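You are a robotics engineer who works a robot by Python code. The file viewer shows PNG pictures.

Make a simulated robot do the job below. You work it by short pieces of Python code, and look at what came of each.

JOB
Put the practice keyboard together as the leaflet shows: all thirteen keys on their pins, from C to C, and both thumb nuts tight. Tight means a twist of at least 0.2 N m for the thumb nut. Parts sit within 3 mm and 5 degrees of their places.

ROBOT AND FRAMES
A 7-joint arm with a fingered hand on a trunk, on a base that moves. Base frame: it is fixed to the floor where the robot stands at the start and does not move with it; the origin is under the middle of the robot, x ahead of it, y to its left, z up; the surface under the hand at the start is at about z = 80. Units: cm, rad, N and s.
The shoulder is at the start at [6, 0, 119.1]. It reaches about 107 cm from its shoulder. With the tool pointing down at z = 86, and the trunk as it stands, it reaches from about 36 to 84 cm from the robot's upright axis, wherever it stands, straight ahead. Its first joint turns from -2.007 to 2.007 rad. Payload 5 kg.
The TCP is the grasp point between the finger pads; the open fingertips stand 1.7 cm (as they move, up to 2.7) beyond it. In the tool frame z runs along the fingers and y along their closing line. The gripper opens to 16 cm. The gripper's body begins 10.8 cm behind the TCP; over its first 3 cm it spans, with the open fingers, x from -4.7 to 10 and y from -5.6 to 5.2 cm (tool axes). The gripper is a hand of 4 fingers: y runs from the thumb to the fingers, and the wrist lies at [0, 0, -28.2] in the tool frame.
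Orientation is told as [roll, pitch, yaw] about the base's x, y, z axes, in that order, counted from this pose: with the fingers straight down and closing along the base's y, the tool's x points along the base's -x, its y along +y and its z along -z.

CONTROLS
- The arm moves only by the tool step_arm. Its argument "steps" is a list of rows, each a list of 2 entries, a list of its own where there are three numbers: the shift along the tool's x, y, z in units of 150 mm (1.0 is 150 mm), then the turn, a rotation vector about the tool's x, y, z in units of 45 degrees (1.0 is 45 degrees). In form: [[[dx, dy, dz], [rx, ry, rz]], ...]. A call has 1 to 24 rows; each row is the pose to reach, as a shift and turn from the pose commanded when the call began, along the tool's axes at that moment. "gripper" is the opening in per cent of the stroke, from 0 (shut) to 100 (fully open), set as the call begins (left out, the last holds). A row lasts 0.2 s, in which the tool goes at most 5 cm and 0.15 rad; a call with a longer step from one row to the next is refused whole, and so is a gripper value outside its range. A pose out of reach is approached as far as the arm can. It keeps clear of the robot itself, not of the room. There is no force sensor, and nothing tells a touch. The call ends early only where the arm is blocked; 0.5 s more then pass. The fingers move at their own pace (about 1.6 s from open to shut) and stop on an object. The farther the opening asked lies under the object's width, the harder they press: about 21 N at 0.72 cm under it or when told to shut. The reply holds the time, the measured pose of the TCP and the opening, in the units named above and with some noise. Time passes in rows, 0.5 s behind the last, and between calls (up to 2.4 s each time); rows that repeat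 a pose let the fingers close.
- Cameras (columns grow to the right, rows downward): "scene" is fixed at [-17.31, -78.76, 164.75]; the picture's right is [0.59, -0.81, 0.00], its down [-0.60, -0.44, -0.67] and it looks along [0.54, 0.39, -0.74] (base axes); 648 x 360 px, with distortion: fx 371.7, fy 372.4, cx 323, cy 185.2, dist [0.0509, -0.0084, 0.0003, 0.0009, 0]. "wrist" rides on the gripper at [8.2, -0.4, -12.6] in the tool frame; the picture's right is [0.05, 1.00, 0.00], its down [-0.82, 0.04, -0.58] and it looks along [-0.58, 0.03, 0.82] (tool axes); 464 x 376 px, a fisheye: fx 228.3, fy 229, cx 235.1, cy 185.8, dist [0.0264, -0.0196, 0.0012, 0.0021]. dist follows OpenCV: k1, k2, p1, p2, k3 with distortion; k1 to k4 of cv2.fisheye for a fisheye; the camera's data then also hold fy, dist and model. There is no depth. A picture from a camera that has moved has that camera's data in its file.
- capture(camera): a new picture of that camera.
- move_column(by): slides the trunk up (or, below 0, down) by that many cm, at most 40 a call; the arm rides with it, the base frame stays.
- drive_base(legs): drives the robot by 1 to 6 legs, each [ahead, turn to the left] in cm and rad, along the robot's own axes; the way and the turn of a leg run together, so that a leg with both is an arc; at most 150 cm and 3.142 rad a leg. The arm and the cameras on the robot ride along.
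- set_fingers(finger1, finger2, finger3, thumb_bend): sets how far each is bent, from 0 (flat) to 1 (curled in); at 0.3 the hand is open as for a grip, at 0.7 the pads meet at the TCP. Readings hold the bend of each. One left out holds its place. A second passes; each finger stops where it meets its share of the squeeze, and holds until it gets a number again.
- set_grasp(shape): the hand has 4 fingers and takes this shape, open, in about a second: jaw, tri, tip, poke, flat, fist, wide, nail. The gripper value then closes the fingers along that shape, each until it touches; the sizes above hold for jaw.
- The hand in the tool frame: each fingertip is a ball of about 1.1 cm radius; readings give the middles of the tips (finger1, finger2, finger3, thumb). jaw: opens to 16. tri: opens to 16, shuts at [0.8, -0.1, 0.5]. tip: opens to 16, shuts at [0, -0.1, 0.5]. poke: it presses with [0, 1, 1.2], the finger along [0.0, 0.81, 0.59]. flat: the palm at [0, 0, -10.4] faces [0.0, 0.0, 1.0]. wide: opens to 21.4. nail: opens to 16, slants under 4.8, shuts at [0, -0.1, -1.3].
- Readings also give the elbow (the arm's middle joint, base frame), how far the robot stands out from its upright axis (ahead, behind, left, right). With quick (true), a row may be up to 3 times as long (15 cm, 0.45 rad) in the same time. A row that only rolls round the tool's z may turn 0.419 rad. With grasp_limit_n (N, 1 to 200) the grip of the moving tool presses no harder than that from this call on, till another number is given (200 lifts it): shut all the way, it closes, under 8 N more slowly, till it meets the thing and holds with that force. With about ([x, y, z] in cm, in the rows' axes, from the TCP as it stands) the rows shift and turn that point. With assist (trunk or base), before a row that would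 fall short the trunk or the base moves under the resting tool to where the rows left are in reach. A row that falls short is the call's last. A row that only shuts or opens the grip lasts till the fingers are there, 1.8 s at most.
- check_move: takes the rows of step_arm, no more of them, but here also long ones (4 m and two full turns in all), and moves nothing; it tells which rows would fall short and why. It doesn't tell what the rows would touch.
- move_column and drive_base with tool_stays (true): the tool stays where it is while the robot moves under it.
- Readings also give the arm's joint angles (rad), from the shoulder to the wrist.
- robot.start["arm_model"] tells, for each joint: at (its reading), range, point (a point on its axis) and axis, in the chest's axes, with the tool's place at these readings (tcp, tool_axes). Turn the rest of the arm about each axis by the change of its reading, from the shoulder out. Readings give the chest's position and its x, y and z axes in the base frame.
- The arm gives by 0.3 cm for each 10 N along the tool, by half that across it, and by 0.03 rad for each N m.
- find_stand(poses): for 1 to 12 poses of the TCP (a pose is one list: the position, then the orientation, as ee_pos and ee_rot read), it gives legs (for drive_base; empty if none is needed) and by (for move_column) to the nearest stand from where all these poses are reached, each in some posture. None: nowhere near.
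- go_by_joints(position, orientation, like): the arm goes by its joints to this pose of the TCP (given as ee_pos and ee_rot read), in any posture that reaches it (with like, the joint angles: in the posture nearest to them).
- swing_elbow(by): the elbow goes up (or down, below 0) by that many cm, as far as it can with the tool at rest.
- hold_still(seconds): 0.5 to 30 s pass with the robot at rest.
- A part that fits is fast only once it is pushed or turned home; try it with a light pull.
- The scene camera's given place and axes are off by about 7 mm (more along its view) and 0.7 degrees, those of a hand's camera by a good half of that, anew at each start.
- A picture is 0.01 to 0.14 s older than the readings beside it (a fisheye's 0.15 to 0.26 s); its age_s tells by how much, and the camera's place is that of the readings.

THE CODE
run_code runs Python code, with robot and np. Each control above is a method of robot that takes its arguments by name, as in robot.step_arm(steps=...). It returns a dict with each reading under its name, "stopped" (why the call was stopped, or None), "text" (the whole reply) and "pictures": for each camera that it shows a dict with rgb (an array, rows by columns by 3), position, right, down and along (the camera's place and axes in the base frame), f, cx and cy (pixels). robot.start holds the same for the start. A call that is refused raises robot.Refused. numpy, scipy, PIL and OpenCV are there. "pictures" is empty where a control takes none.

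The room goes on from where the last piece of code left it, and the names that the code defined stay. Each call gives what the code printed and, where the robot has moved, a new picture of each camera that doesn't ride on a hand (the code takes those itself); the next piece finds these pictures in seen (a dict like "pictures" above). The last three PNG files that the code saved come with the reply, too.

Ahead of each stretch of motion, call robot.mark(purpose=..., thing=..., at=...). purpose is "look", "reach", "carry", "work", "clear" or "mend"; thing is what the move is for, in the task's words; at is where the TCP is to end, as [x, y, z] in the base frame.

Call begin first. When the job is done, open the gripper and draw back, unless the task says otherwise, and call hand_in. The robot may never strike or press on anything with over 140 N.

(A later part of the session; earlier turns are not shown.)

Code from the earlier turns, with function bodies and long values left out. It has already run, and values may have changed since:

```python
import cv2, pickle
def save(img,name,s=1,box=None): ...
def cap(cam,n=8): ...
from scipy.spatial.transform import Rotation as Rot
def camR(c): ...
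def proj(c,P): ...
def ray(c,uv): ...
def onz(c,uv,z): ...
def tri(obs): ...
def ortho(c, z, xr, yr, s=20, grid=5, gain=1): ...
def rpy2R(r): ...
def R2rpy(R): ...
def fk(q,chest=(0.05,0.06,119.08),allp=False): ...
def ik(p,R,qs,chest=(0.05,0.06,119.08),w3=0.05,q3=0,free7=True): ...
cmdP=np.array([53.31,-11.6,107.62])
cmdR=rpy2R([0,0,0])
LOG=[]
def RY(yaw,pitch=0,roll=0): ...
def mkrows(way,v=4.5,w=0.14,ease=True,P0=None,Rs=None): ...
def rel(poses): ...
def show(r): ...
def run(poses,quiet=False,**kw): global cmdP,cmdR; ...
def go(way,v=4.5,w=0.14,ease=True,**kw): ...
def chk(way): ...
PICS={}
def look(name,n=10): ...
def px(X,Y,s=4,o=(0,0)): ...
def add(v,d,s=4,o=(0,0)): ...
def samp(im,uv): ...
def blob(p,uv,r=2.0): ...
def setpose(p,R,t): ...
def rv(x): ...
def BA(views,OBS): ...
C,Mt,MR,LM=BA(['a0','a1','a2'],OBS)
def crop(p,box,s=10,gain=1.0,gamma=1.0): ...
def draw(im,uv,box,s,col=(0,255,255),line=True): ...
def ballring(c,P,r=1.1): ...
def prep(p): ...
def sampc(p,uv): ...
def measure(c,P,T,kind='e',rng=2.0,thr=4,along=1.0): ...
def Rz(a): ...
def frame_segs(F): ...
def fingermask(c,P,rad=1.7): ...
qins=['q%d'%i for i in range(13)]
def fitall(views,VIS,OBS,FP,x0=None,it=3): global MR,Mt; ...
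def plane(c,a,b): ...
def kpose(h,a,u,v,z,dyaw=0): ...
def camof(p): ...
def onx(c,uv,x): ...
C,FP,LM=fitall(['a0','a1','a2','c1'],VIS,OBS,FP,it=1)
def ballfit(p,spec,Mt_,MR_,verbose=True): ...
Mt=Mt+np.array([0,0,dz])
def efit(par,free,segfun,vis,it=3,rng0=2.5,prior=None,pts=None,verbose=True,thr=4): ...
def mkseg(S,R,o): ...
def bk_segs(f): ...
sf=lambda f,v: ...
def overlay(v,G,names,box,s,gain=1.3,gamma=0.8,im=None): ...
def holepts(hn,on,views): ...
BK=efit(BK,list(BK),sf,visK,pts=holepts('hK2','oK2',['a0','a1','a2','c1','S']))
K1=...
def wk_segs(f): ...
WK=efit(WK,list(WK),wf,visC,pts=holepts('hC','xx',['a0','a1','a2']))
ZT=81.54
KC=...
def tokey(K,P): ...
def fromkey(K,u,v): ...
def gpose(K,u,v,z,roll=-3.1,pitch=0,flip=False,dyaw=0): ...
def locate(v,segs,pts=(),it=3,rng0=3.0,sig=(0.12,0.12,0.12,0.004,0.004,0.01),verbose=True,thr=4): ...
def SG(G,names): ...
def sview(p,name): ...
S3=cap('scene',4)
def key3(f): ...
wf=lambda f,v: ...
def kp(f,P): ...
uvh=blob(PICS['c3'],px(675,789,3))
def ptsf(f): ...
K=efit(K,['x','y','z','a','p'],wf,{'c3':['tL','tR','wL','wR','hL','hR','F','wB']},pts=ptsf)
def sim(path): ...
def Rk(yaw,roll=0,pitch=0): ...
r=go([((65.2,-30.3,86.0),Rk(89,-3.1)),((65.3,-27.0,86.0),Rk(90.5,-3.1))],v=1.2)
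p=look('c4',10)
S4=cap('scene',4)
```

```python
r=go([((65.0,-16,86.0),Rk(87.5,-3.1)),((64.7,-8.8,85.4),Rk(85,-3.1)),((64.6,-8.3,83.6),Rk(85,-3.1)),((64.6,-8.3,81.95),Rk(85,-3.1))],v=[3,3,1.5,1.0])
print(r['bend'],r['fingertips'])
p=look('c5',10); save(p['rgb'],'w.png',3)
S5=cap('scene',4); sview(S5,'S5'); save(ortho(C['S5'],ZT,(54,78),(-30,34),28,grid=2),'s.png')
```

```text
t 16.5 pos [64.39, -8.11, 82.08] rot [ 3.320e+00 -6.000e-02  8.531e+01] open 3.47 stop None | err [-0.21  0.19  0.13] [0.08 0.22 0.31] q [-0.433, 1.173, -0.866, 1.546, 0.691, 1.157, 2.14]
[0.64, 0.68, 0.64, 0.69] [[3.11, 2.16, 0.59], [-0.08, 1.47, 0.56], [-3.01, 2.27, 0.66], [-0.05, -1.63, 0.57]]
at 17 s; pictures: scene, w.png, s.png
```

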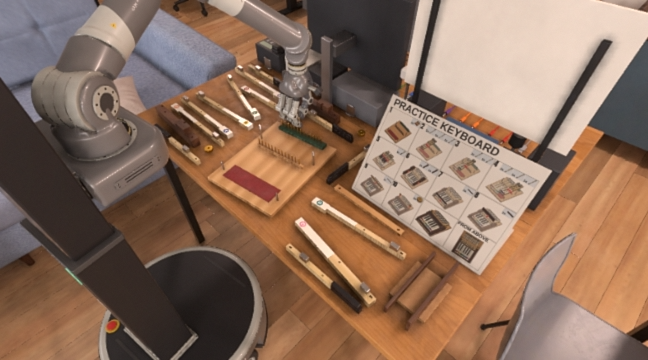

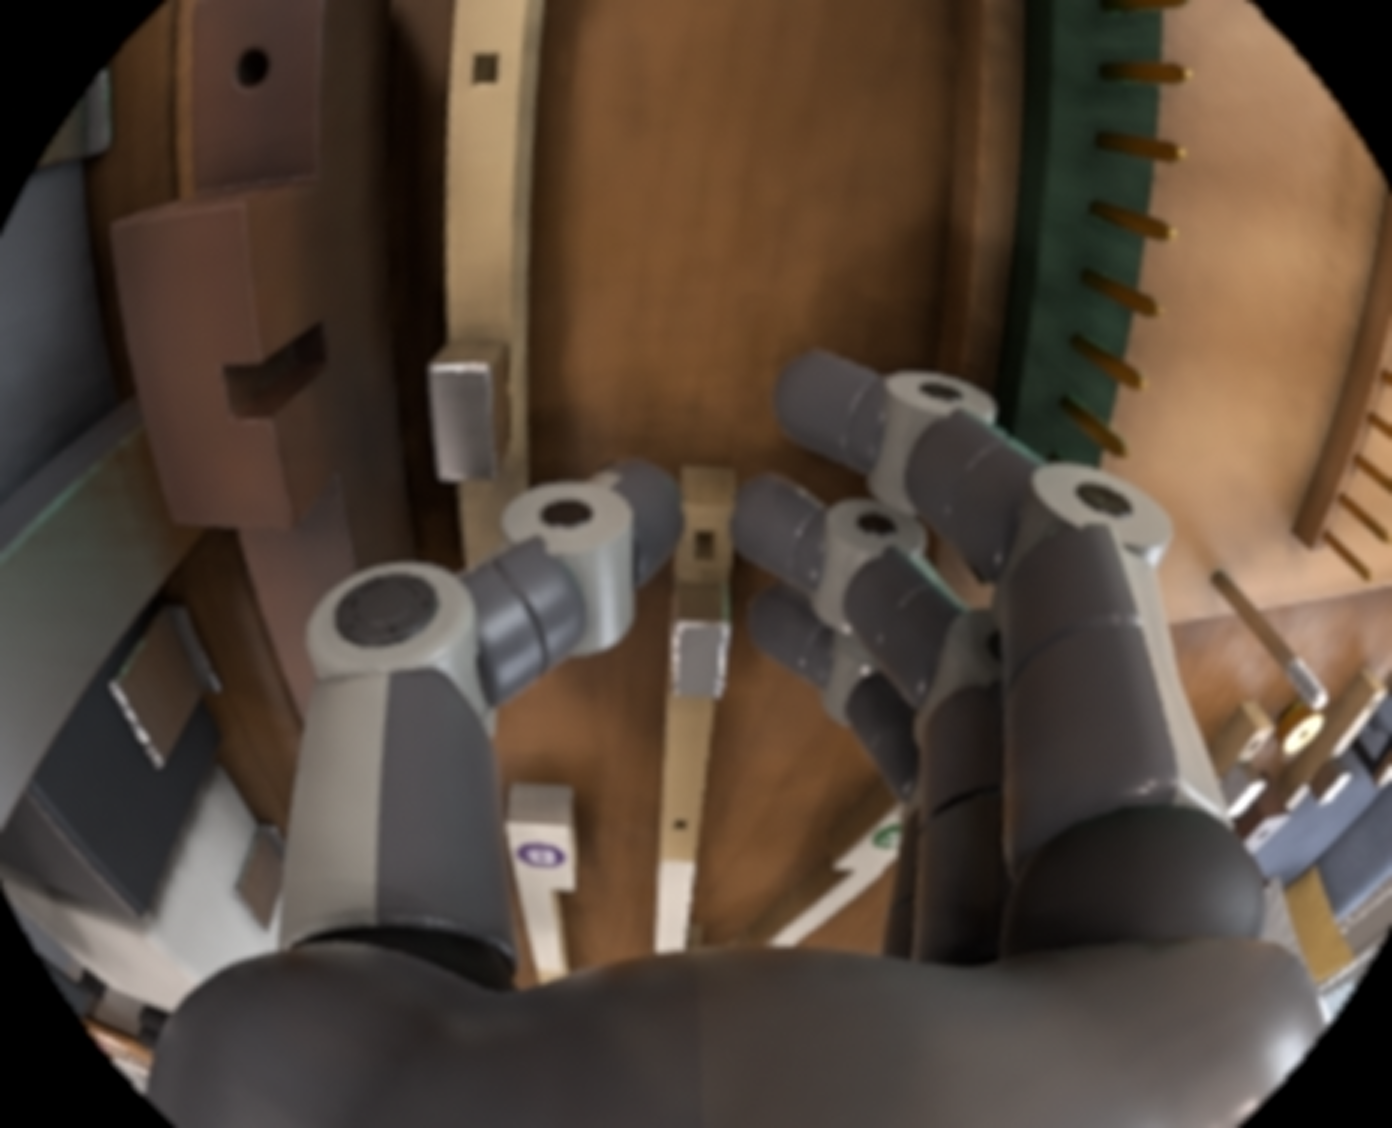

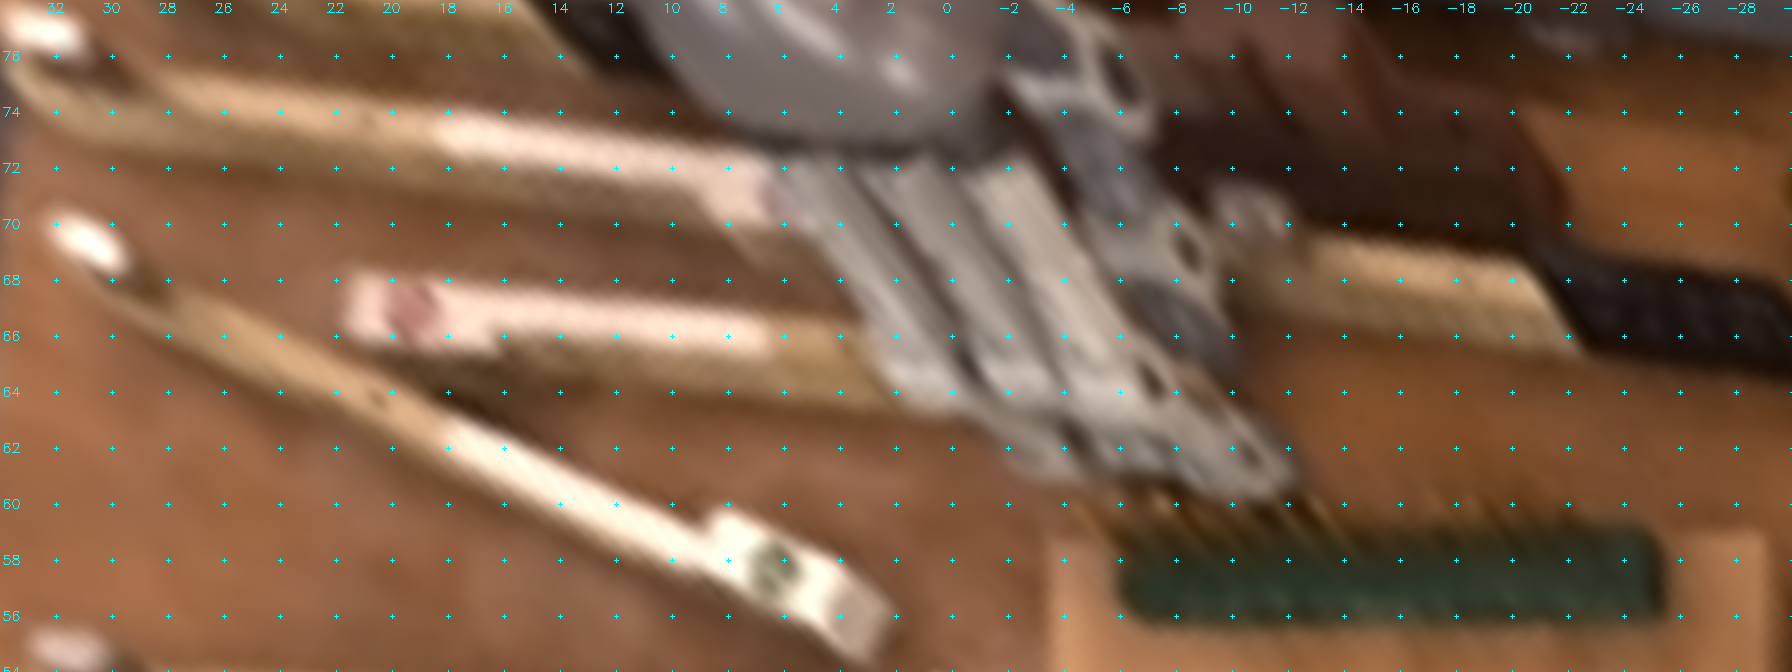

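```python
G=frame_segs(FP)
def sub(G,n,i0,i1): return (n,G[n][0][i0:i1],G[n][1][i0:i1],G[n][2])
def fpt(u,v,h): return Rz(FP['a'])@np.array([u,v,0])+np.array([FP['x'],FP['y'],FP['z']+h])
segs=SG(sf(K1,0),['tL','lL','l0','l1'])+[sub(G,'gF',7,12),sub(G,'gB0',7,13)]+SG(G,['q%d'%i for i in range(3,9)]+['p0','p1','sL'])
segs[0]=sub(sf(K1,0),'tL',1,7)
c=locate('c5',segs,[(LM['hK1'],px(485,68,3),0.3),(LM['tB'],px(541,856,3),0.5)])
box=np.array([340,0,464,240]); im=crop(PICS['c5'],box,7,1.3,0.8)
for i in range(13):
    for u in (0,FP['ub']):
        draw(im,proj(c,[fpt(u,FP['v0']-i*FP['pitch'],h) for h in (1.1,2,3,3.5)]),box,7,line=False)
draw(im,proj(c,[fpt(FP['us'],FP['vs'],h) for h in (0,1,2,3,4,5,6)]),box,7,line=False)
save(np.hstack([im,crop(PICS['c5'],box,7,1.3,0.8)]),'p.png')
def fitkey(v,K,names,hole=None,slot=None,free=('x','y','a'),segf=None,prior=None,**kw):
    def pf(f):
        r=[np.zeros(0)]
        if hole is not None: r.append((proj(C[v],kp(f,[0,0,0]))-hole)/0.15)
        if slot is not None: r.append((proj(C[v],kp(f,[11.71,0,0]))-slot)/0.2)
        return np.concatenate(r)
    return efit(K,list(free),segf or wf,{v:names},pts=pf,prior=prior,**kw)
hu=blob(PICS['c5'],px(680,824,3)); su=px(704,545,3); h=onz(c,hu,ZT); o=onz(c,su,ZT); print(h,o,np.linalg.norm(h-o))
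KC.update(x=h[0],y=h[1],z=ZT,a=np.arctan2(*(o-h)[1::-1]),p=0,r=0)
KC=fitkey('c5',KC,['tL','tR','wL','wR','wB'],hu,su,free=('x','y','a','z'))
print(np.degrees(KC['a'])+180,tokey(KC,c['tP']),c['tP'])
```

```text
tL -0.48/0.12(5) lL 0.24/0.21(4) l0 0.04/0.11(3) l1 1.03/0.36(2) gF -0.18/0.17(4) gB0 0.32/0.09(5) q3 -0.21/0.18(2) q4 -0.44/0.09(2) q5 -0.10/0.23(2) q6 -0.21/0.55(2) q7 -0.23/0.61(2) q8 -0.26/0.42(2) p0 0.09/0.09(3) p1 0.06/0.07(3) sL 0.78/0.09(2)
pts [[-1.2, -0.06], [1.66, -1.53]]
c5 true-cmd [ 0.143 -0.034  0.121] [ 0.78 -0.24 -0.1 ] true-read [ 0.259 -0.187  0.054] [ 0.71 -0.45 -0.41] sd [0.01  0.009 0.043] [0.35 0.23 0.06]
[65.93393224  4.31968641 81.54      ] [64.65292934 -7.63800512 81.54      ] 12.026111382172578
c5  tL -0.24/0.30(12) tR 0.10/0.40(12) wL 0.07/0.09(10) wR -0.09/0.07(10) wB 0.05/0.13(3)
{'x': (65.903, 0.006), 'y': (3.777, 0.034), 'a': (-1.678, 0.001), 'z': (81.87, 0.031)}
83.87690992018342 [12.16518512  0.13863211] [64.74284872 -8.33375221 82.07127866]
at 17 s; pictures: p.png
```

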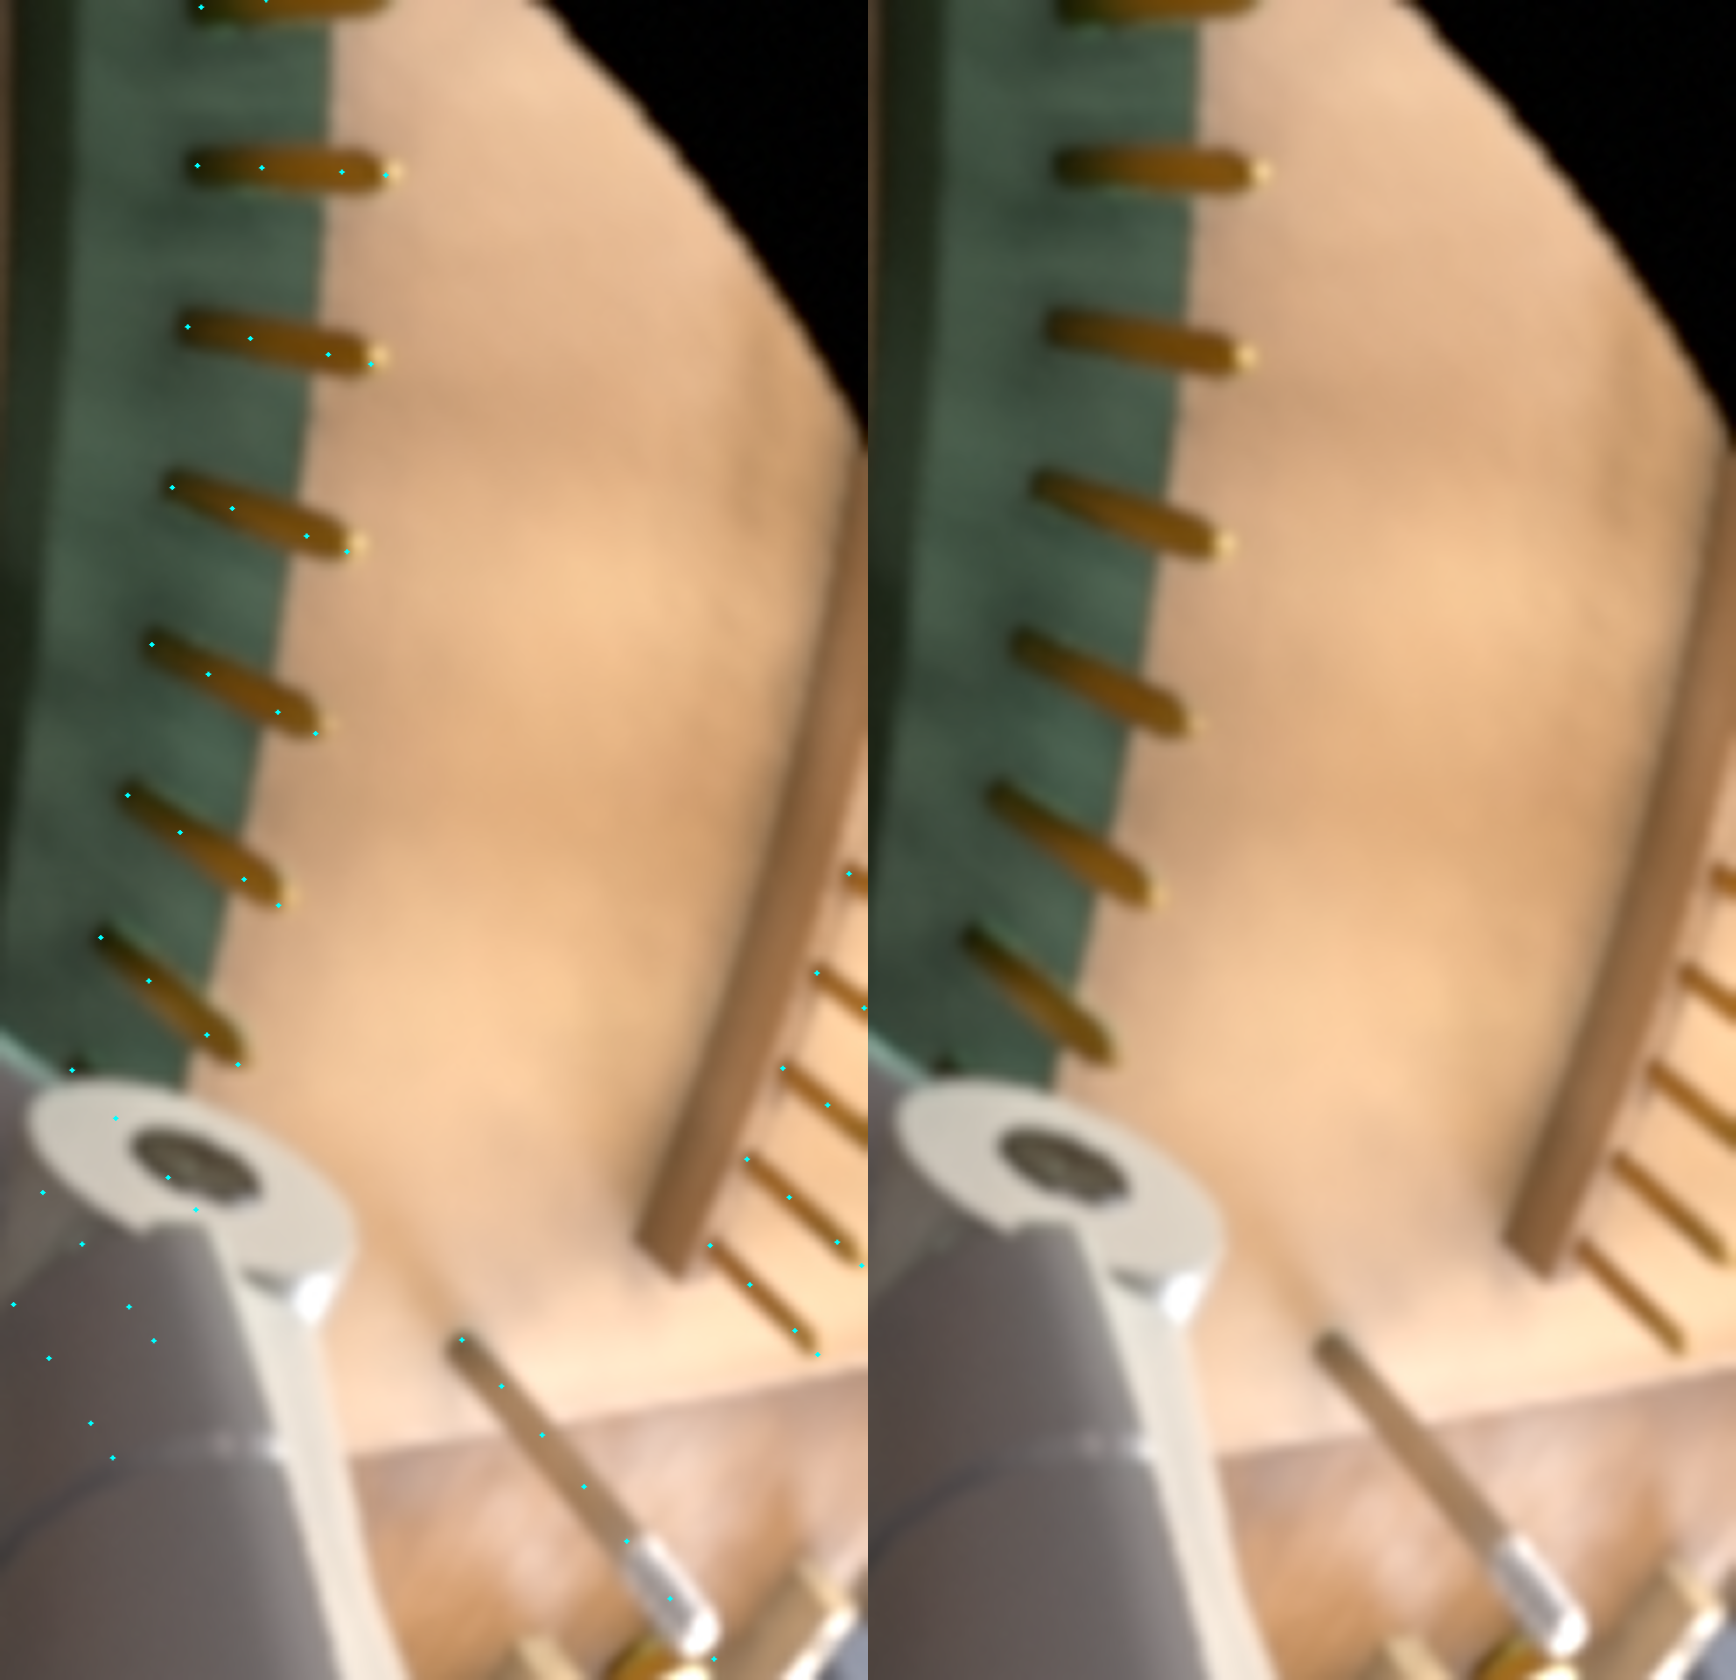

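```python
tp=[(393,171),(378,355),(357,543),(326,722),(288,896)]
pts=[(fpt(FP['ub'],FP['v0']-i*FP['pitch'],3.52),px(*t,7,(340,0)),0.5) for i,t in zip((8,7,6,5,4),tp)]
segs=[sub(G,'gF',7,12),sub(G,'gB0',7,13)]+SG(G,['q%d'%i for i in range(3,9)]+['p0','p1','sL'])
c=locate('c5',segs,pts,sig=(0.15,0.15,0.15,0.002,0.002,0.01))
print('K1 hole',onz(c,px(485,68,3),ZT),LM['hK1'],'B',onz(c,px(541,856,3),ZT),LM['tB'])
h=onz(c,hu,ZT); o=onz(c,su,ZT); print(h,o,np.linalg.norm(h-o))
KC.update(x=h[0],y=h[1],z=ZT,a=np.arctan2(*(o-h)[1::-1]),p=0,r=0)
KC=fitkey('c5',KC,['tL','tR','wL','wR','wB'],hu,su,free=('x','y','a','z'))
print(np.degrees(KC['a'])+180,tokey(KC,c['tP']),c['tP'])
for cp,cr,r in LOG: print(np.round(cp,2),np.round(np.array(r['ee_pos'])-cp,2))
for v in ('a1','a2','c1','c2','c3','c4','c5'):
    p=PICS[v]; print(v,np.round(p['position']-p['eR']@np.array([8.2,-0.4,-12.6])-p['cP'],2),np.round(p['ee']-p['cP'],2),np.round(fk(p['q'])[:3,3]-p['cP'],2),np.round(C[v]['tP']-p['cP'],2) if v in C else None)
```

```text
gF -0.36/0.21(4) gB0 0.10/0.19(5) q3 -0.53/0.19(2) q4 -0.69/0.14(2) q5 -0.31/0.28(2) q6 -0.27/0.60(2) q7 -0.20/0.65(2) q8 -0.21/0.48(2) p0 -0.26/0.03(3) p1 -0.26/0.13(3) sL 0.70/0.07(6)
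pts [[-0.83, 0.39], [-0.58, 1.06], [-0.77, 1.04], [-0.64, 1.51], [-0.34, 1.33]]
c5 true-cmd [ 0.167 -0.064 -0.017] [ 0.14  0.26 -0.18] true-read [ 0.283 -0.217 -0.084] [ 0.07  0.05 -0.5 ] sd [0.028 0.021 0.054] [0.14 0.12 0.1 ]
K1 hole [ 68.14446654 -18.27955205  81.54      ] [ 68.21624111 -18.25866486  81.5513143 ] B [71.29358598  5.72591204 81.54      ] [71.09024341  5.82170519 81.66084394]
[65.95298752  3.82308162 81.54      ] [64.67802667 -7.77483828 81.54      ] 11.667787750614549
c5  tL -0.17/0.31(12) tR 0.02/0.38(12) wL 0.07/0.09(10) wR -0.09/0.09(10) wB -0.08/0.14(3)
{'x': (65.95, 0.005), 'y': (3.914, 0.034), 'a': (-1.68, 0.001), 'z': (81.474, 0.033)}
83.71841190700823 [12.3336615  0.1677095] [64.76687253 -8.36444197 81.9331443 ]
[ 52. -14. 101.] [-0.19  0.03  0.06]
[ 54.  -16.5  93. ] [-0.13  0.06 -0.01]
[ 63.42 -31.18  86.5 ] [-0.07  0.03  0.13]
[ 63.77 -31.39  81.74] [-0.01  0.02  0.23]
[ 63.27 -31.09  85.64] [-0.28  0.1   0.16]
[ 65.3 -27.   86. ] [ 0.   -0.04 -0.04]
[64.6  -8.3  81.95] [-0.21  0.19  0.13]
a1 [-0.    0.01 -0.23] [-0.19  0.03  0.06] [-0.05  0.13  0.02] [-0.07  0.02  0.03]
a2 [-0.1   0.06 -0.08] [-0.13  0.06 -0.01] [-0.15  0.07  0.09] [-0.11  0.15  0.1 ]
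c1 [-0.03 -0.02 -0.14] [-0.07  0.03  0.13] [-0.08  0.1   0.04] [-0.04 -0.02 -0.05]
c2 [-0.   -0.08  0.15] [0.02 0.04 0.28] [-0.02  0.02  0.28] [ 0.14 -0.07  0.17]
c3 [-0.09  0.15 -0.11] [-0.28  0.1   0.16] [-0.03  0.23  0.1 ] [ 0.05  0.04 -0.1 ]
c4 [ 0.15 -0.13 -0.12] [ 0.   -0.04 -0.04] [-0.03  0.05 -0.07] None
c5 [-0.08  0.15 -0.14] [-0.21  0.19  0.13] [-0.03  0.07  0.13] [ 0.17 -0.06 -0.02]
at 17 s; pictures: none, as the robot has not moved
```

```python
r=robot.capture(camera='wrist'); print(r.keys(), r['text'], {a:b for a,b in r['pictures']['wrist'].items() if a in('position','age_s','along')}, PICS['c5']['position'],PICS['c5']['along'])
p=look('c5b',12)
def flow(a,b,boxes):
    A=a['rgb'].mean(2).astype(np.float32); B=b['rgb'].mean(2).astype(np.float32); out=[]
    for x0,y0,x1,y1 in boxes:
        M=np.eye(2,3,dtype=np.float32)
        try: cv2.findTransformECC(A[y0:y1,x0:x1],B[y0:y1,x0:x1],M,cv2.MOTION_TRANSLATION,(3,100,1e-6),None,1); out.append(np.round(M[:,2],2))
        except Exception as e: out.append(None)
    return out
print(flow(PICS['c5'],PICS['c5b'],[(340,10,410,140),(50,10,190,160),(160,255,200,310),(215,175,250,240),(390,170,450,250)]))
```

```text
dict_keys(['stopped', 'text', 'taken', 'pictures']) taken {'position': array([ 64.97, -16.43,  94.36]), 'along': array([-0.0283,  0.5816, -0.8131]), 'age_s': 0.154} [ 64.97 -16.43  94.36] [-0.0283  0.5816 -0.8131]
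[array([-0.,  0.], dtype=float32), array([ 0., -0.], dtype=float32), array([-0., -0.], dtype=float32), array([0.  , 0.01], dtype=float32), array([ 0., -0.], dtype=float32)]
at 17 s; pictures: none, as the robot has not moved
```

```python
GU=6.0; GZ=0.46; GR=4.0
P,R=gpose(KC,GU,0.07,ZT+GZ,roll=GR,dyaw=0.2)
P=P-np.array([0.1,-0.03,0])
robot.mark(purpose='reach',thing='key C (low), between its holes',at=list(map(float,P)))
P1=cmdP+np.array([-0.03,0.1,0.15])
poses=[(P1,cmdR)]+mkrows([(P,R)],v=2.0,P0=P1)
r=run(poses,gripper=15)
r=run([(P,R)],gripper=0); print(r['bend'],r['fingertips'])
p=look('c6',10); save(p['rgb'],'w.png',3)
```

```text
t 18.1 pos [65.29, -1.99, 82.06] rot [-4.070e+00  6.000e-02  8.371e+01] open 2.38 stop None | err [0.03 0.04 0.06] [-0.06 -0.06 -0.21] q [-0.579, 1.124, -0.857, 1.681, 0.88, 0.967, 2.203]
t 19.6 pos [65.31, -2.0, 82.07] rot [-3.950e+00 -6.000e-02  8.382e+01] open 0.71 stop None | err [0.05 0.03 0.07] [ 0.06  0.04 -0.09] q [-0.578, 1.124, -0.857, 1.679, 0.88, 0.969, 2.201]
[0.69, 0.68, 0.68, 0.68] [[3.04, 1.4, 0.62], [-0.03, 1.39, 0.71], [-3.06, 1.48, 0.73], [0.04, -1.59, 0.42]]
at 20 s; pictures: scene, w.png
```

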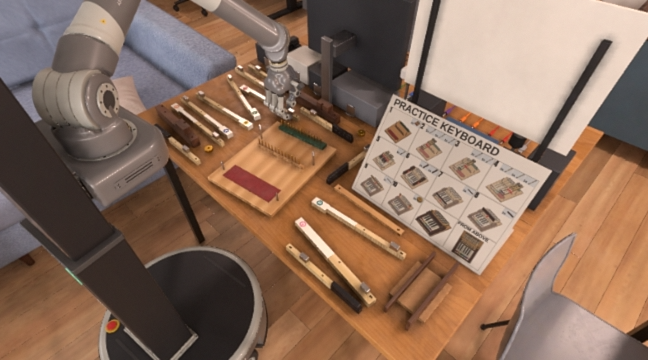

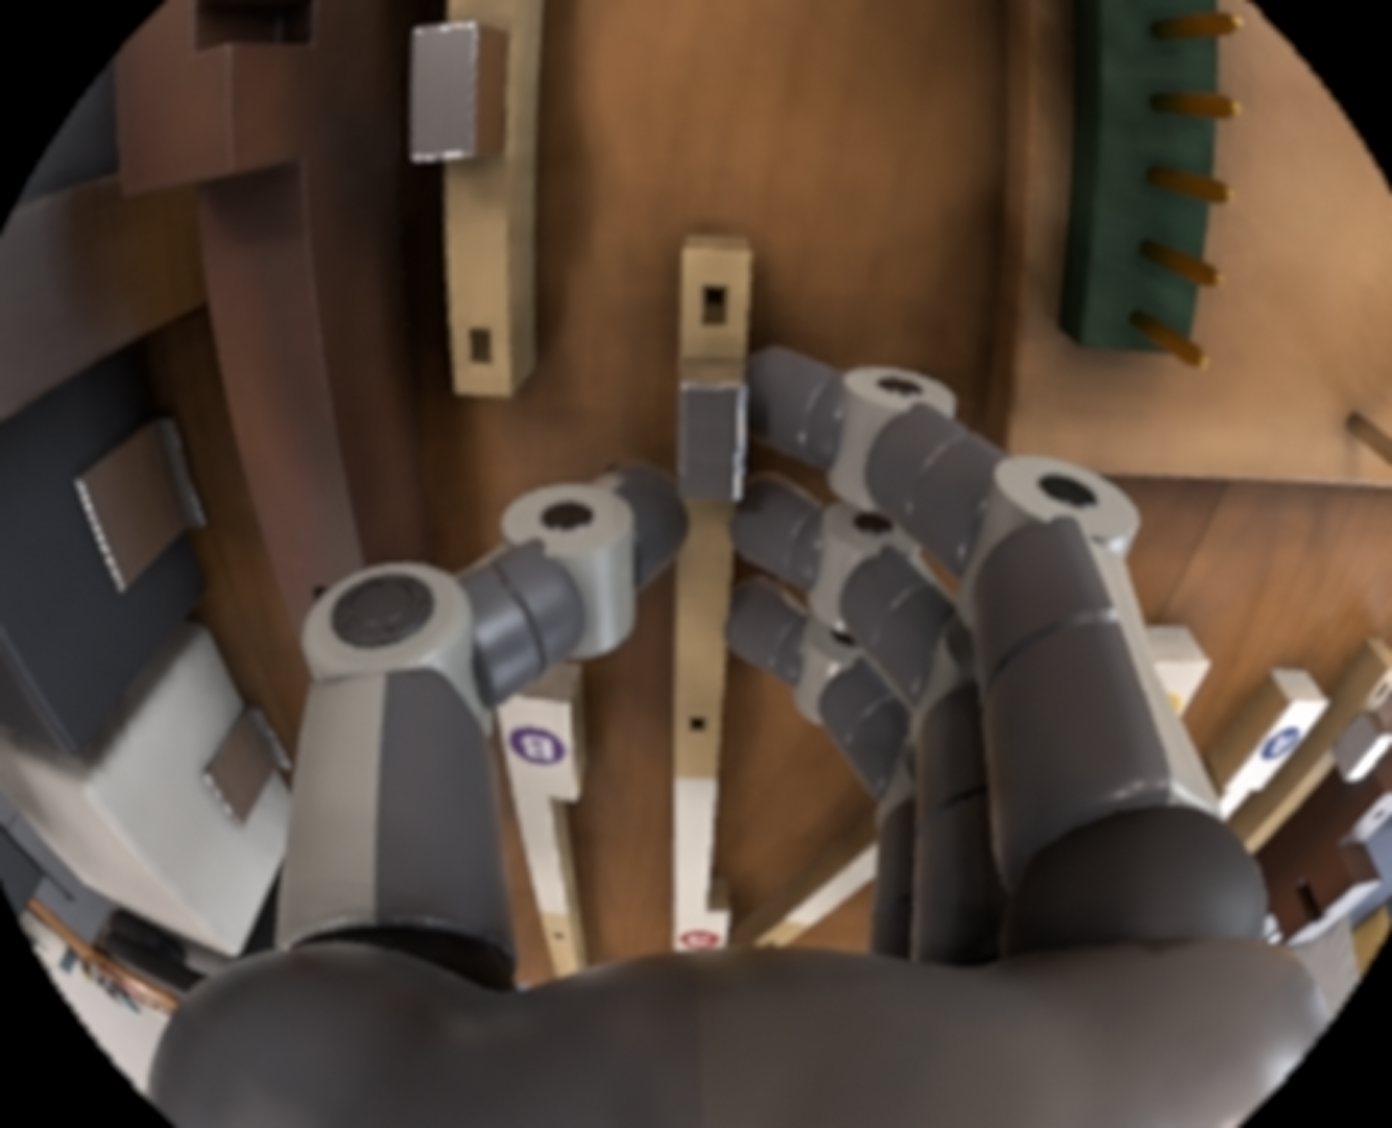

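```python
def rectblob(p,uv,r):
    # centre of a dark opening: half-contrast area centroid
    prep(p); a=np.arange(-r[0],r[0]+.01,0.2); b=np.arange(-r[1],r[1]+.01,0.2); U,V=np.meshgrid(a,b); uv=np.array(uv,float)
    for i in range(4):
        I=sampc(p,np.stack([U+uv[0],V+uv[1]],-1)).mean(-1); rim=np.r_[I[0],I[-1],I[:,0],I[:,-1]]; hi=np.median(rim)
        inner=I[(np.abs(U)<r[0]*0.35)&(np.abs(V)<r[1]*0.5)]; lo=np.percentile(inner,80)
        w=np.clip((hi-I)/(hi-lo)*2-0.5,0,1); uv=uv+np.array([(w*U).sum(),(w*V).sum()])/w.sum()
    return uv,(w.sum(1).max()*0.2,w.sum(0).max()*0.2)
def toolview(v):
    p=PICS[v]; prep(p); C[v+'t']=setpose(p,MR,Mt); return v+'t'
# key pose in an upright hand frame: u = tool x, v = -tool y, up = -tool z
FL=np.diag([1.,-1,-1])
def handview(v):
    p=PICS[v]; prep(p); c=setpose(p,FL@MR,FL@Mt); C[v+'h']=c; return v+'h'
def wk_segs(f):
    wl=f['wl']; wr=f['wr']; H=f['H']; t=f['t']; hl=f['hl']; hr=f['hr']; hm=(hl+hr)/2
    return [('tL',(-2,wl,0),(7.5,wl,0),'e',12),('tR',(-2,wr,0),(7.5,wr,0),'e',12),('mL',(-2.2,wl,0),(3.0,wl,0),'e',8),('mR',(-2.2,wr,0),(0.6,wr,0),'e',5),('eL',(11.0,wl,0),(12.5,wl,0),'e',5),('eR',(11.0,wr,0),(12.5,wr,0),'e',5),('bL',(-10,wl,-H),(12,wl,-H),'e',16),('bR',(-10,wr,-H),(12,wr,-H),'e',16),
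     ('wL',(-12,wl,t),(-3.5,wl,t),'e',10),('wR',(-12,wr,t),(-3.5,wr,t),'e',10),('hL',(-17,hl,t),(-13.2,hl,t),'e',5),('hR',(-17,hr,t),(-13.2,hr,t),'e',5),('hR0',(-17,hr,-H),(-13.2,hr,-H),'e',5),
     ('end',(f['ue'],-.3,0),(f['ue'],.3,0),'e',3),('end0',(f['ue'],-.3,-H),(f['ue'],.3,-H),'e',3),('F',(f['uf'],hm-.7,t),(f['uf'],hm+.7,t),'e',4),('wB',(f['uw'],-.3,t),(f['uw'],.3,t),'e',3),
     ('lL',(f['l0']+.4,f['lw']/2,f['lh']),(f['l1']-.4,f['lw']/2,f['lh']),'e',4),('lR',(f['l0']+.4,-f['lw']/2,f['lh']),(f['l1']-.4,-f['lw']/2,f['lh']),'e',4),('l0',(f['l0'],-.3,f['lh']),(f['l0'],.3,f['lh']),'e',3),('l1',(f['l1'],-.3,f['lh']),(f['l1'],.3,f['lh']),'e',3)]
hv=handview('c6')
hu,sz=rectblob(PICS['c6'],px(698,723,3),(4.5,4)); su,sz2=rectblob(PICS['c6'],px(714,305,3),(7,10)); print(hu,sz,su,sz2)
KH=dict(WK); KH.update(x=-6.0,y=-0.1,z=-0.46,a=0,p=0,r=np.radians(-4),wl=.66,wr=-.66)
KH=fitkey(hv,KH,['mL','mR','eL','eR','wL','wR','wB','end','lL','lR','l0','l1'],hu,su,free=('x','y','z','a','p','r','wl','wr','lw','lh','l0','l1','ue'),prior=dict(p=0.01,r=0.05,wl=0.1,wr=.1,l0=.05,l1=.05,ue=.05))
print(np.degrees([KH['a'],KH['p'],KH['r']]))
save(overlay(hv,wf(KH,0),['mL','mR','eL','eR','wL','wR','wB','end','lL','lR','l0','l1'],(190,65,290,320),6),'k.png')
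```

```text
[232.1311685  240.76142104] (np.float64(5.655618560816898), np.float64(4.849192016034489)) [237.74036561 101.36857881] (np.float64(8.234707080804966), np.float64(13.340998887819445))
c6h  mL 0.15/0.10(8) mR 0.08/0.14(5) eL -0.18/0.02(5) eR 0.12/0.19(5) wL 0.02/0.07(10) wR -0.15/0.15(10) wB -0.19/0.11(3) end -0.01/0.13(3) lL 0.01/0.14(4) lR 0.00/0.10(2) l0 - l1 -0.02/0.00(1)
{'x': (-6.721, 0.035), 'y': (-0.246, 0.009), 'z': (-0.362, 0.046), 'a': (0.019, 0.001), 'p': (0.01, 0.008), 'r': (-0.056, 0.011), 'wl': (0.665, 0.011), 'wr': (-0.669, 0.011), 'lw': (1.539, 0.032), 'lh': (-1.228, 0.193), 'l0': (8.4, 0.05), 'l1': (10.759, 0.051), 'ue': (12.822, 0.019)}
[ 1.07872041  0.55641495 -3.19260344]
at 20 s; pictures: k.png
```

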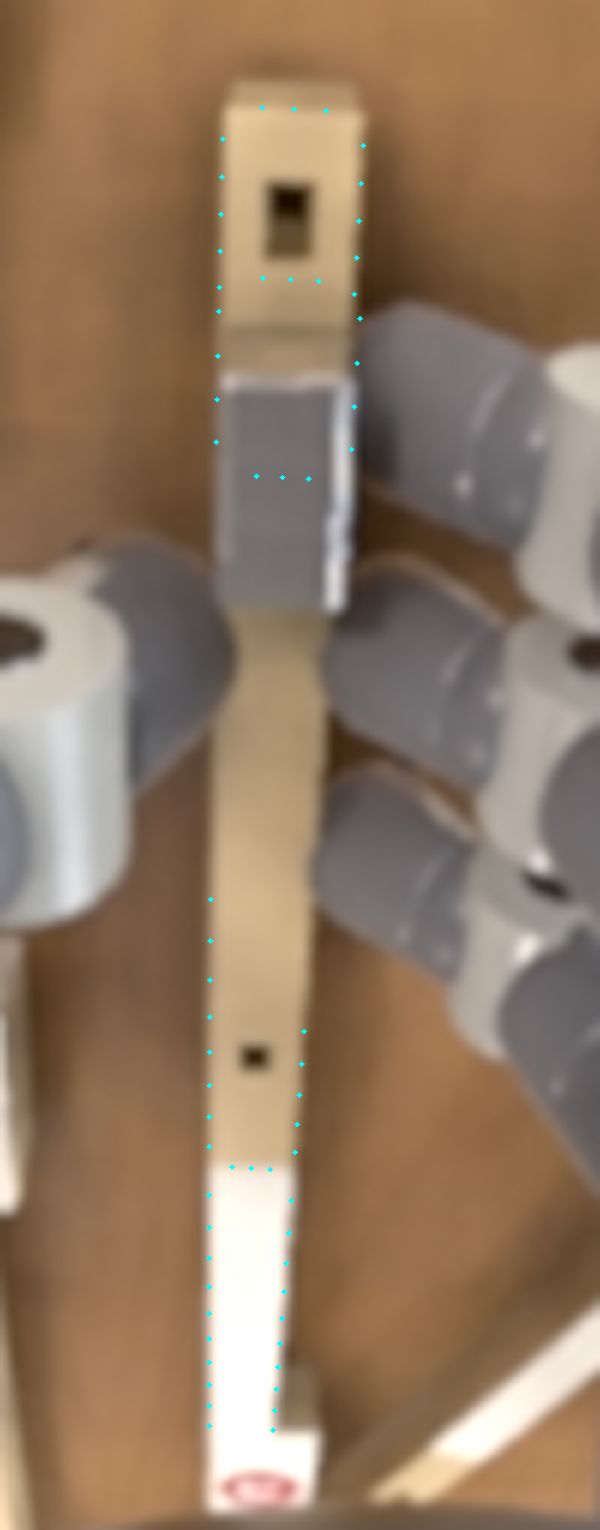

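```python
KH.update(lw=1.2,lh=1.5,l0=8.4,l1=10.75,p=0,r=np.radians(-4))
KH=fitkey(hv,KH,['mL','mR','eL','eR','wL','wR','wB','end','lL','lR','l0','l1'],hu,su,free=('x','y','z','a','p','r','lh'),prior=dict(p=0.01,r=0.05,lh=0.1))
print(np.degrees([KH['a'],KH['p'],KH['r']]))
def toolfor(KH,Rw,ow):
    Rh,oh=key3(KH); Rt=Rw@Rh.T   # world <- upright hand frame
    return ow-Rt@oh,Rt@FL
def pinpose(i,h,pitch=0):
    # key pose with its underside h above its seat
    Rw=Rz(FP['a'])@rv([0,np.radians(pitch),0]); return Rw,fpt(0,FP['v0']-i*FP['pitch'],1.09+h)+Rw@np.array([0,0,1.8])
P,R=toolfor(KH,*pinpose(0,3.3)); print(P,np.degrees(R2rpy(R)))
robot.mark(purpose='carry',thing='key C (low)',at=list(map(float,toolfor(KH,*pinpose(0,0))[0])))
def mid(Ra,Rb,t): return Ra@rv(Rot.from_matrix(Ra.T@Rb).as_rotvec()*t)
way=[(cmdP+[0,0,4.5],None),(cmdP+[-1.5,-0.5,8.5],mid(cmdR,R,0.12)),(P+[0.8,0.3,3.0],mid(cmdR,R,0.93)),(P,R)]
r=go(way,v=[2.2,3,4,1.5],w=0.13); print(r['fingertips'])
p=look('c7',16); save(p['rgb'],'w.png',4)
```

```text
c6h  mL 0.13/0.09(8) mR 0.09/0.14(5) eL -0.25/0.03(5) eR 0.18/0.20(5) wL 0.02/0.06(10) wR -0.15/0.14(10) wB -0.15/0.03(3) end 0.04/0.16(3) lL 0.19/0.19(4) lR -0.27/0.24(4) l0 - l1 -0.03/0.19(2)
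{'x': (-6.706, 0.022), 'y': (-0.247, 0.004), 'z': (-0.343, 0.029), 'a': (0.019, 0.001), 'p': (0.005, 0.006), 'r': (-0.002, 0.006), 'lh': (1.716, 0.076)}
[ 1.08740734  0.30749855 -0.10299089]
[51.92880383 -7.41265192 88.09555502] [-1.08809473e-01  3.05488117e-01  1.79524796e+02]
t 23.6 pos [51.89, -7.33, 88.14] rot [0.0000e+00 1.7000e-01 1.7928e+02] open 0.74 stop None | err [-0.04  0.08  0.04] [-0.11  0.13 -0.25] q [-0.302, 0.658, -0.538, 2.077, 0.459, 0.656, 0.728]
[[3.04, 1.4, 0.62], [-0.03, 1.39, 0.71], [-3.0, 1.44, 0.66], [0.04, -1.59, 0.42]]
at 24 s; pictures: scene, w.png
```

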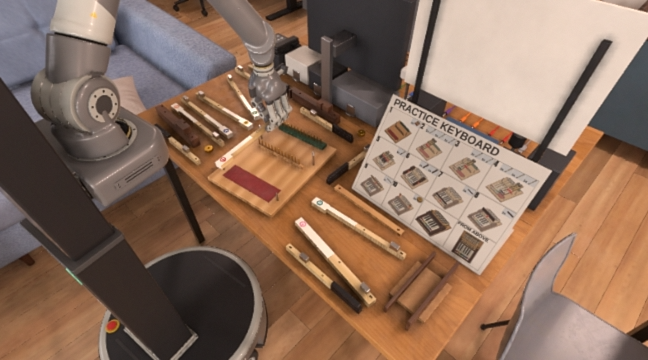

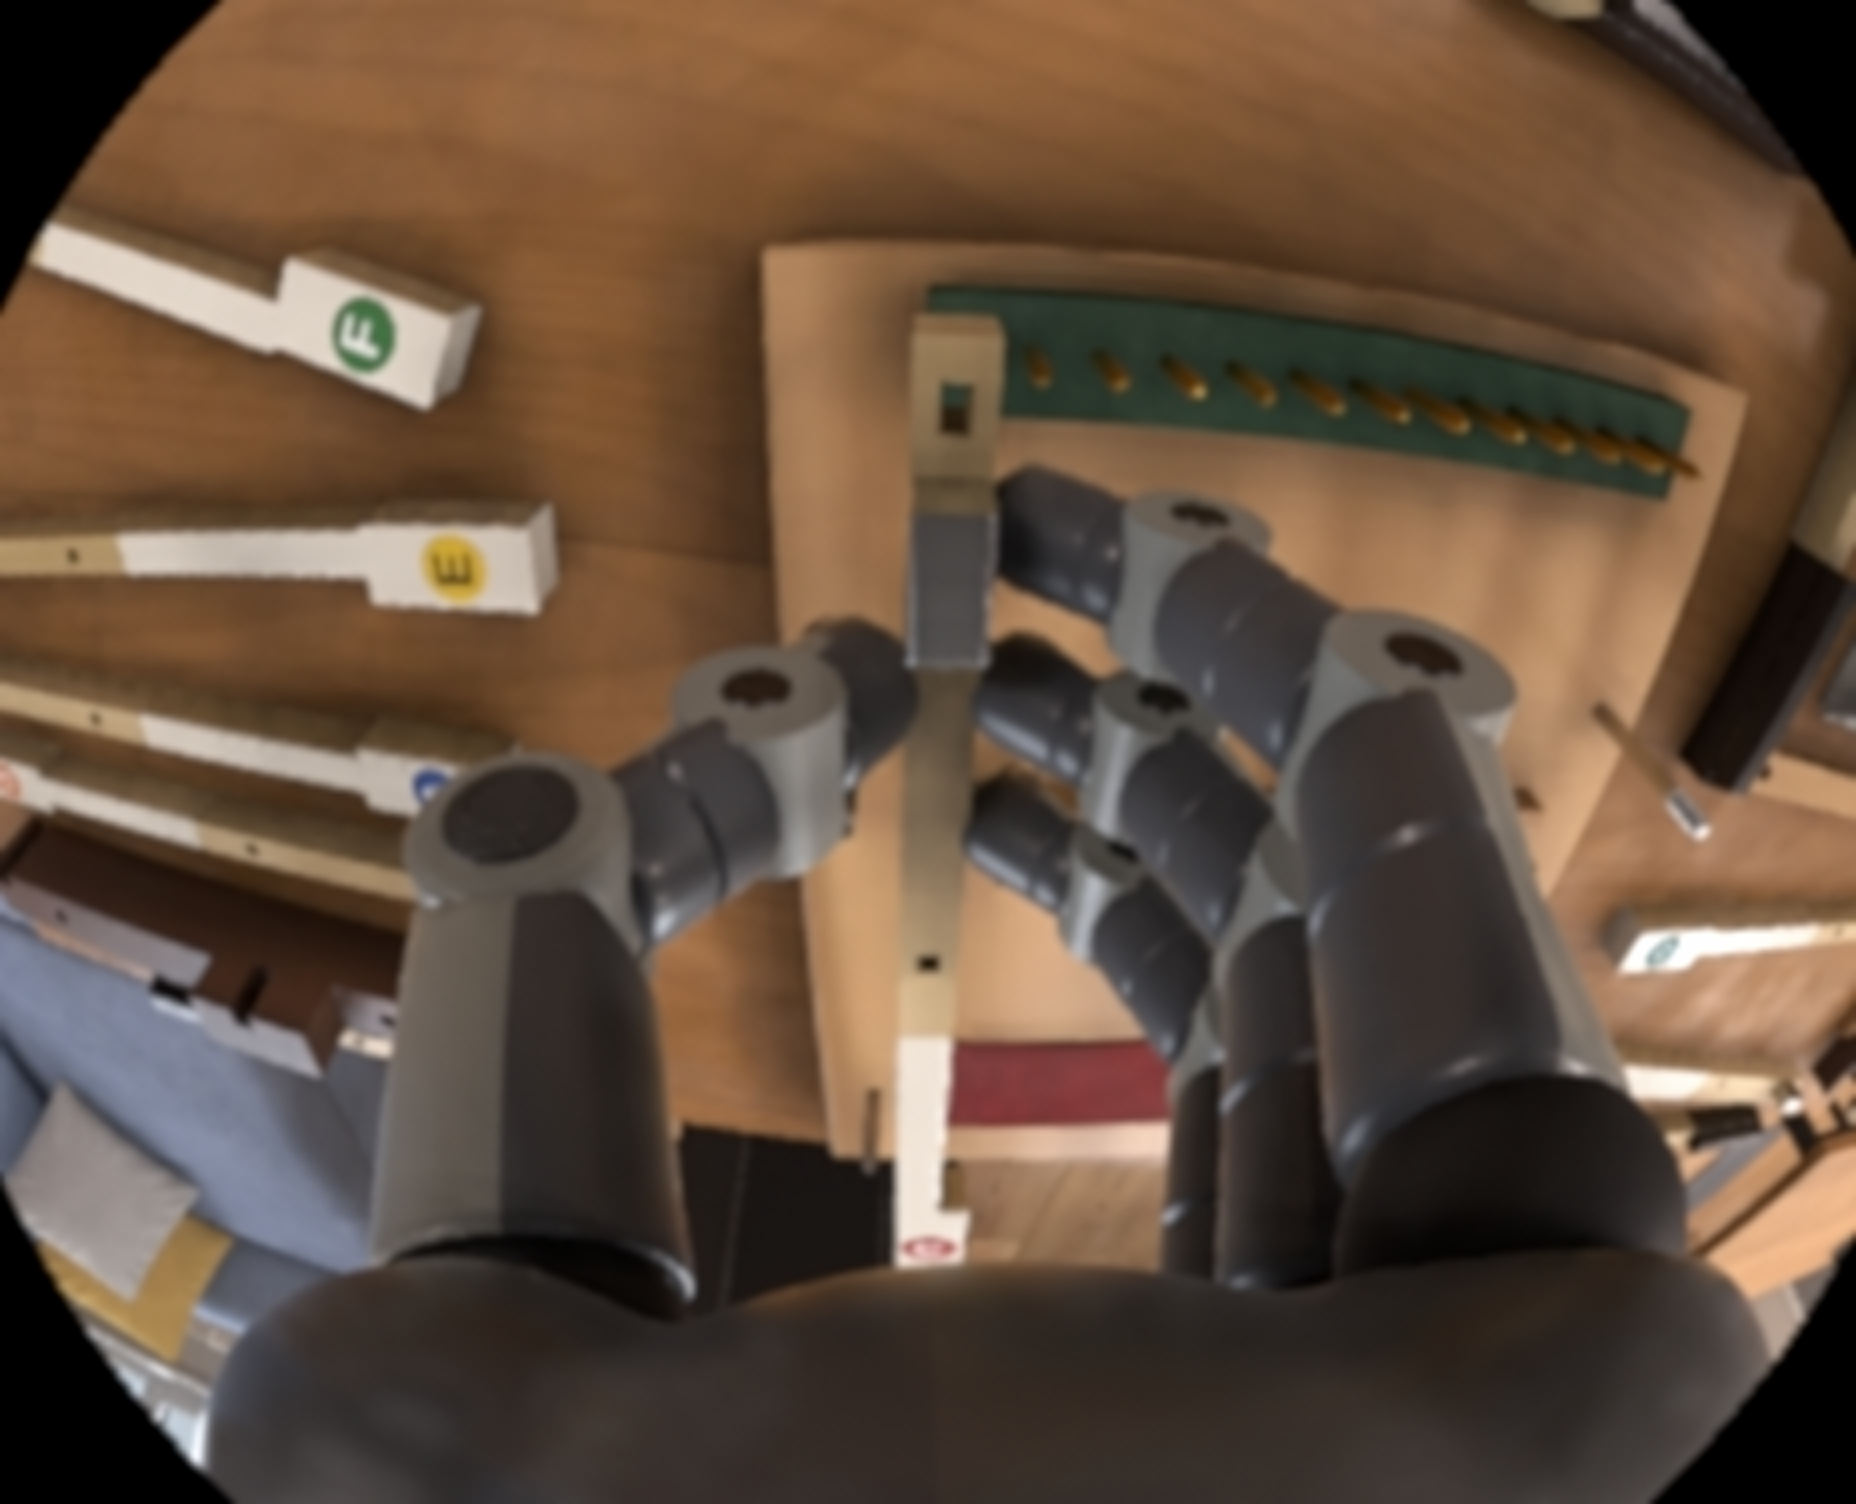

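```python
def poly(ps,s=4):
    m=np.zeros((376,464),np.uint8)
    for q in ps: cv2.fillPoly(m,[np.int32(np.round(np.array(q)/s))],1)
    return m
TH=[(800,610),(860,600),(915,640),(930,700),(870,790),(850,880),(790,890),(680,950),(710,1300),(350,1300),(390,820),(450,740),(600,740),(660,680),(720,630)]
FI=[(985,490),(1030,450),(1130,480),(1250,480),(1290,560),(1400,590),(1500,640),(1540,720),(1700,1230),(1150,1290),(1150,1060),(1050,950),(950,860),(960,780),(965,690),(985,640)]
BO=[(0,1504),(200,1380),(300,1260),(480,1220),(700,1290),(900,1250),(1700,1230),(1856,1400),(1856,1504)]
mhand=poly([TH,FI,BO])
def keymask(c,K,grow=0.25):
    m=np.zeros((376,464),np.uint8)
    for (u0,u1,v0,v1,z0,z1) in [(a,a+2,K['wr']-grow,K['wl']+grow,-1.8,0) for a in np.arange(-13,12,1.5)]+[(11,13.1,K['wr']-grow,K['wl']+grow,-1.8,0),(K['l0'],K['l1'],-.6-grow,.6+grow,0,1.7),(-17.7,-12.4,K['hr']-grow,K['hl']+grow,-1.8,0)]:
        P=np.array([[u,v,z] for u in (u0,u1) for v in (v0,v1) for z in (z0,z1)]); cv2.fillConvexPoly(m,cv2.convexHull(np.int32(np.round(proj(c,kp(K,P))))),1)
    return m
hv=handview('c7')
hu,sz=rectblob(PICS['c7'],px(928,963),(4.5,4)); su,sz2=rectblob(PICS['c7'],px(955,408),(7,10)); print(hu,sz,su,sz2)
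KH=fitkey(hv,KH,['mL','mR','eL','eR','wL','wR','wB','end','lL','lR','l0','l1'],hu,None,free=('x','y','z','a','p','r','lh','lw'),prior=dict(p=0.01,r=0.05,lh=0.1))
print(np.degrees([KH['a'],KH['p'],KH['r']]))
PICS['c7']['mask']=mhand|keymask(C[hv],KH)
c=locate('c7',SG(G,['bL','bR','bB','bF','gF','gB0','gR','rB','rF','dL','sR']+qins[1:12]),sig=(0.15,0.15,0.15,0.003,0.003,0.01))
box=np.array([215,65,290,175]); im=crop(PICS['c7'],box,14,1.3,0.8)
def rect(K,u0,u1,v0,v1,z): return kp(K,[[u0,v0,z],[u1,v0,z],[u1,v1,z],[u0,v1,z],[u0,v0,z]])
im2=im.copy()
draw(im,proj(C[hv],rect(KH,11.71-.37,11.71+.37,-.2,.2,0)),box,14); draw(im,proj(C[hv],rect(KH,11.71-.37,11.71+.37,-.2,.2,-1.8)),box,14,(255,0,255))
draw(im,proj(C[hv],rect(KH,10,12.82,-.64,.64,-1.8)),box,14,(255,0,255));draw(im,proj(C[hv],rect(KH,10.75,12.82,-.64,.64,0)),box,14); draw(im,proj(C[hv],rect(KH,8.4,10.75,-.58,.58,KH['lh'])),box,14,(255,255,0))
for i in range(5): draw(im,proj(c,[fpt(FP['ub'],FP['v0']-i*FP['pitch'],h) for h in (1.1,3.5)]),box,14,(255,0,0))
save(np.hstack([im,im2[:,:800]]),'k.png')
```

```text
[231.78625177 240.2760854 ] (np.float64(6.325193547829542), np.float64(4.80142594765599)) [238.69119162 102.37367288] (np.float64(8.508617780602298), np.float64(13.601327160537124))
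c7h  mL -0.21/0.11(6) mR 0.32/0.15(4) eL -0.10/0.16(4) eR 0.27/0.41(4) wL 0.18/0.21(10) wR -0.13/0.15(10) wB -0.02/0.09(3) end -0.03/0.11(3) lL -0.03/0.48(3) lR -0.16/0.56(3) l0 0.09/0.21(3) l1 -0.01/0.04(3)
{'x': (-6.791, 0.022), 'y': (-0.218, 0.005), 'z': (-0.461, 0.028), 'a': (0.012, 0.001), 'p': (0.016, 0.007), 'r': (0.015, 0.006), 'lh': (1.948, 0.077), 'lw': (1.195, 0.022)}
[0.70911554 0.91380935 0.86729985]
 bL 0.02/0.17(17) bR -0.00/0.08(11) bB -0.66/0.44(16) bF 0.15/0.23(6) gF 0.08/0.09(14) gB0 0.09/0.19(16) gR -0.00/0.03(3) rB -0.19/0.07(5) rF 0.04/0.10(7) dL 0.05/0.10(4) sR 0.06/0.65(3) q1 0.57/0.02(2) q2 0.05/0.01(2) q3 -0.07/0.01(2) q4 -0.06/0.08(2) q5 -0.32/0.07(2) q6 -0.30/0.09(2) q7 -0.35/0.37(2) q8 -0.04/0.42(2) q9 -0.44/0.00(1) q10 -0.05/0.00(1) q11 -0.51/0.36(2)
c7 true-cmd [ 0.034  0.226 -0.098] [-0.17  0.17 -0.32] true-read [ 0.068  0.134 -0.108] [-0.06  0.03 -0.07] sd [0.009 0.016 0.03 ] [0.1  0.06 0.03]
at 24 s; pictures: k.png
```

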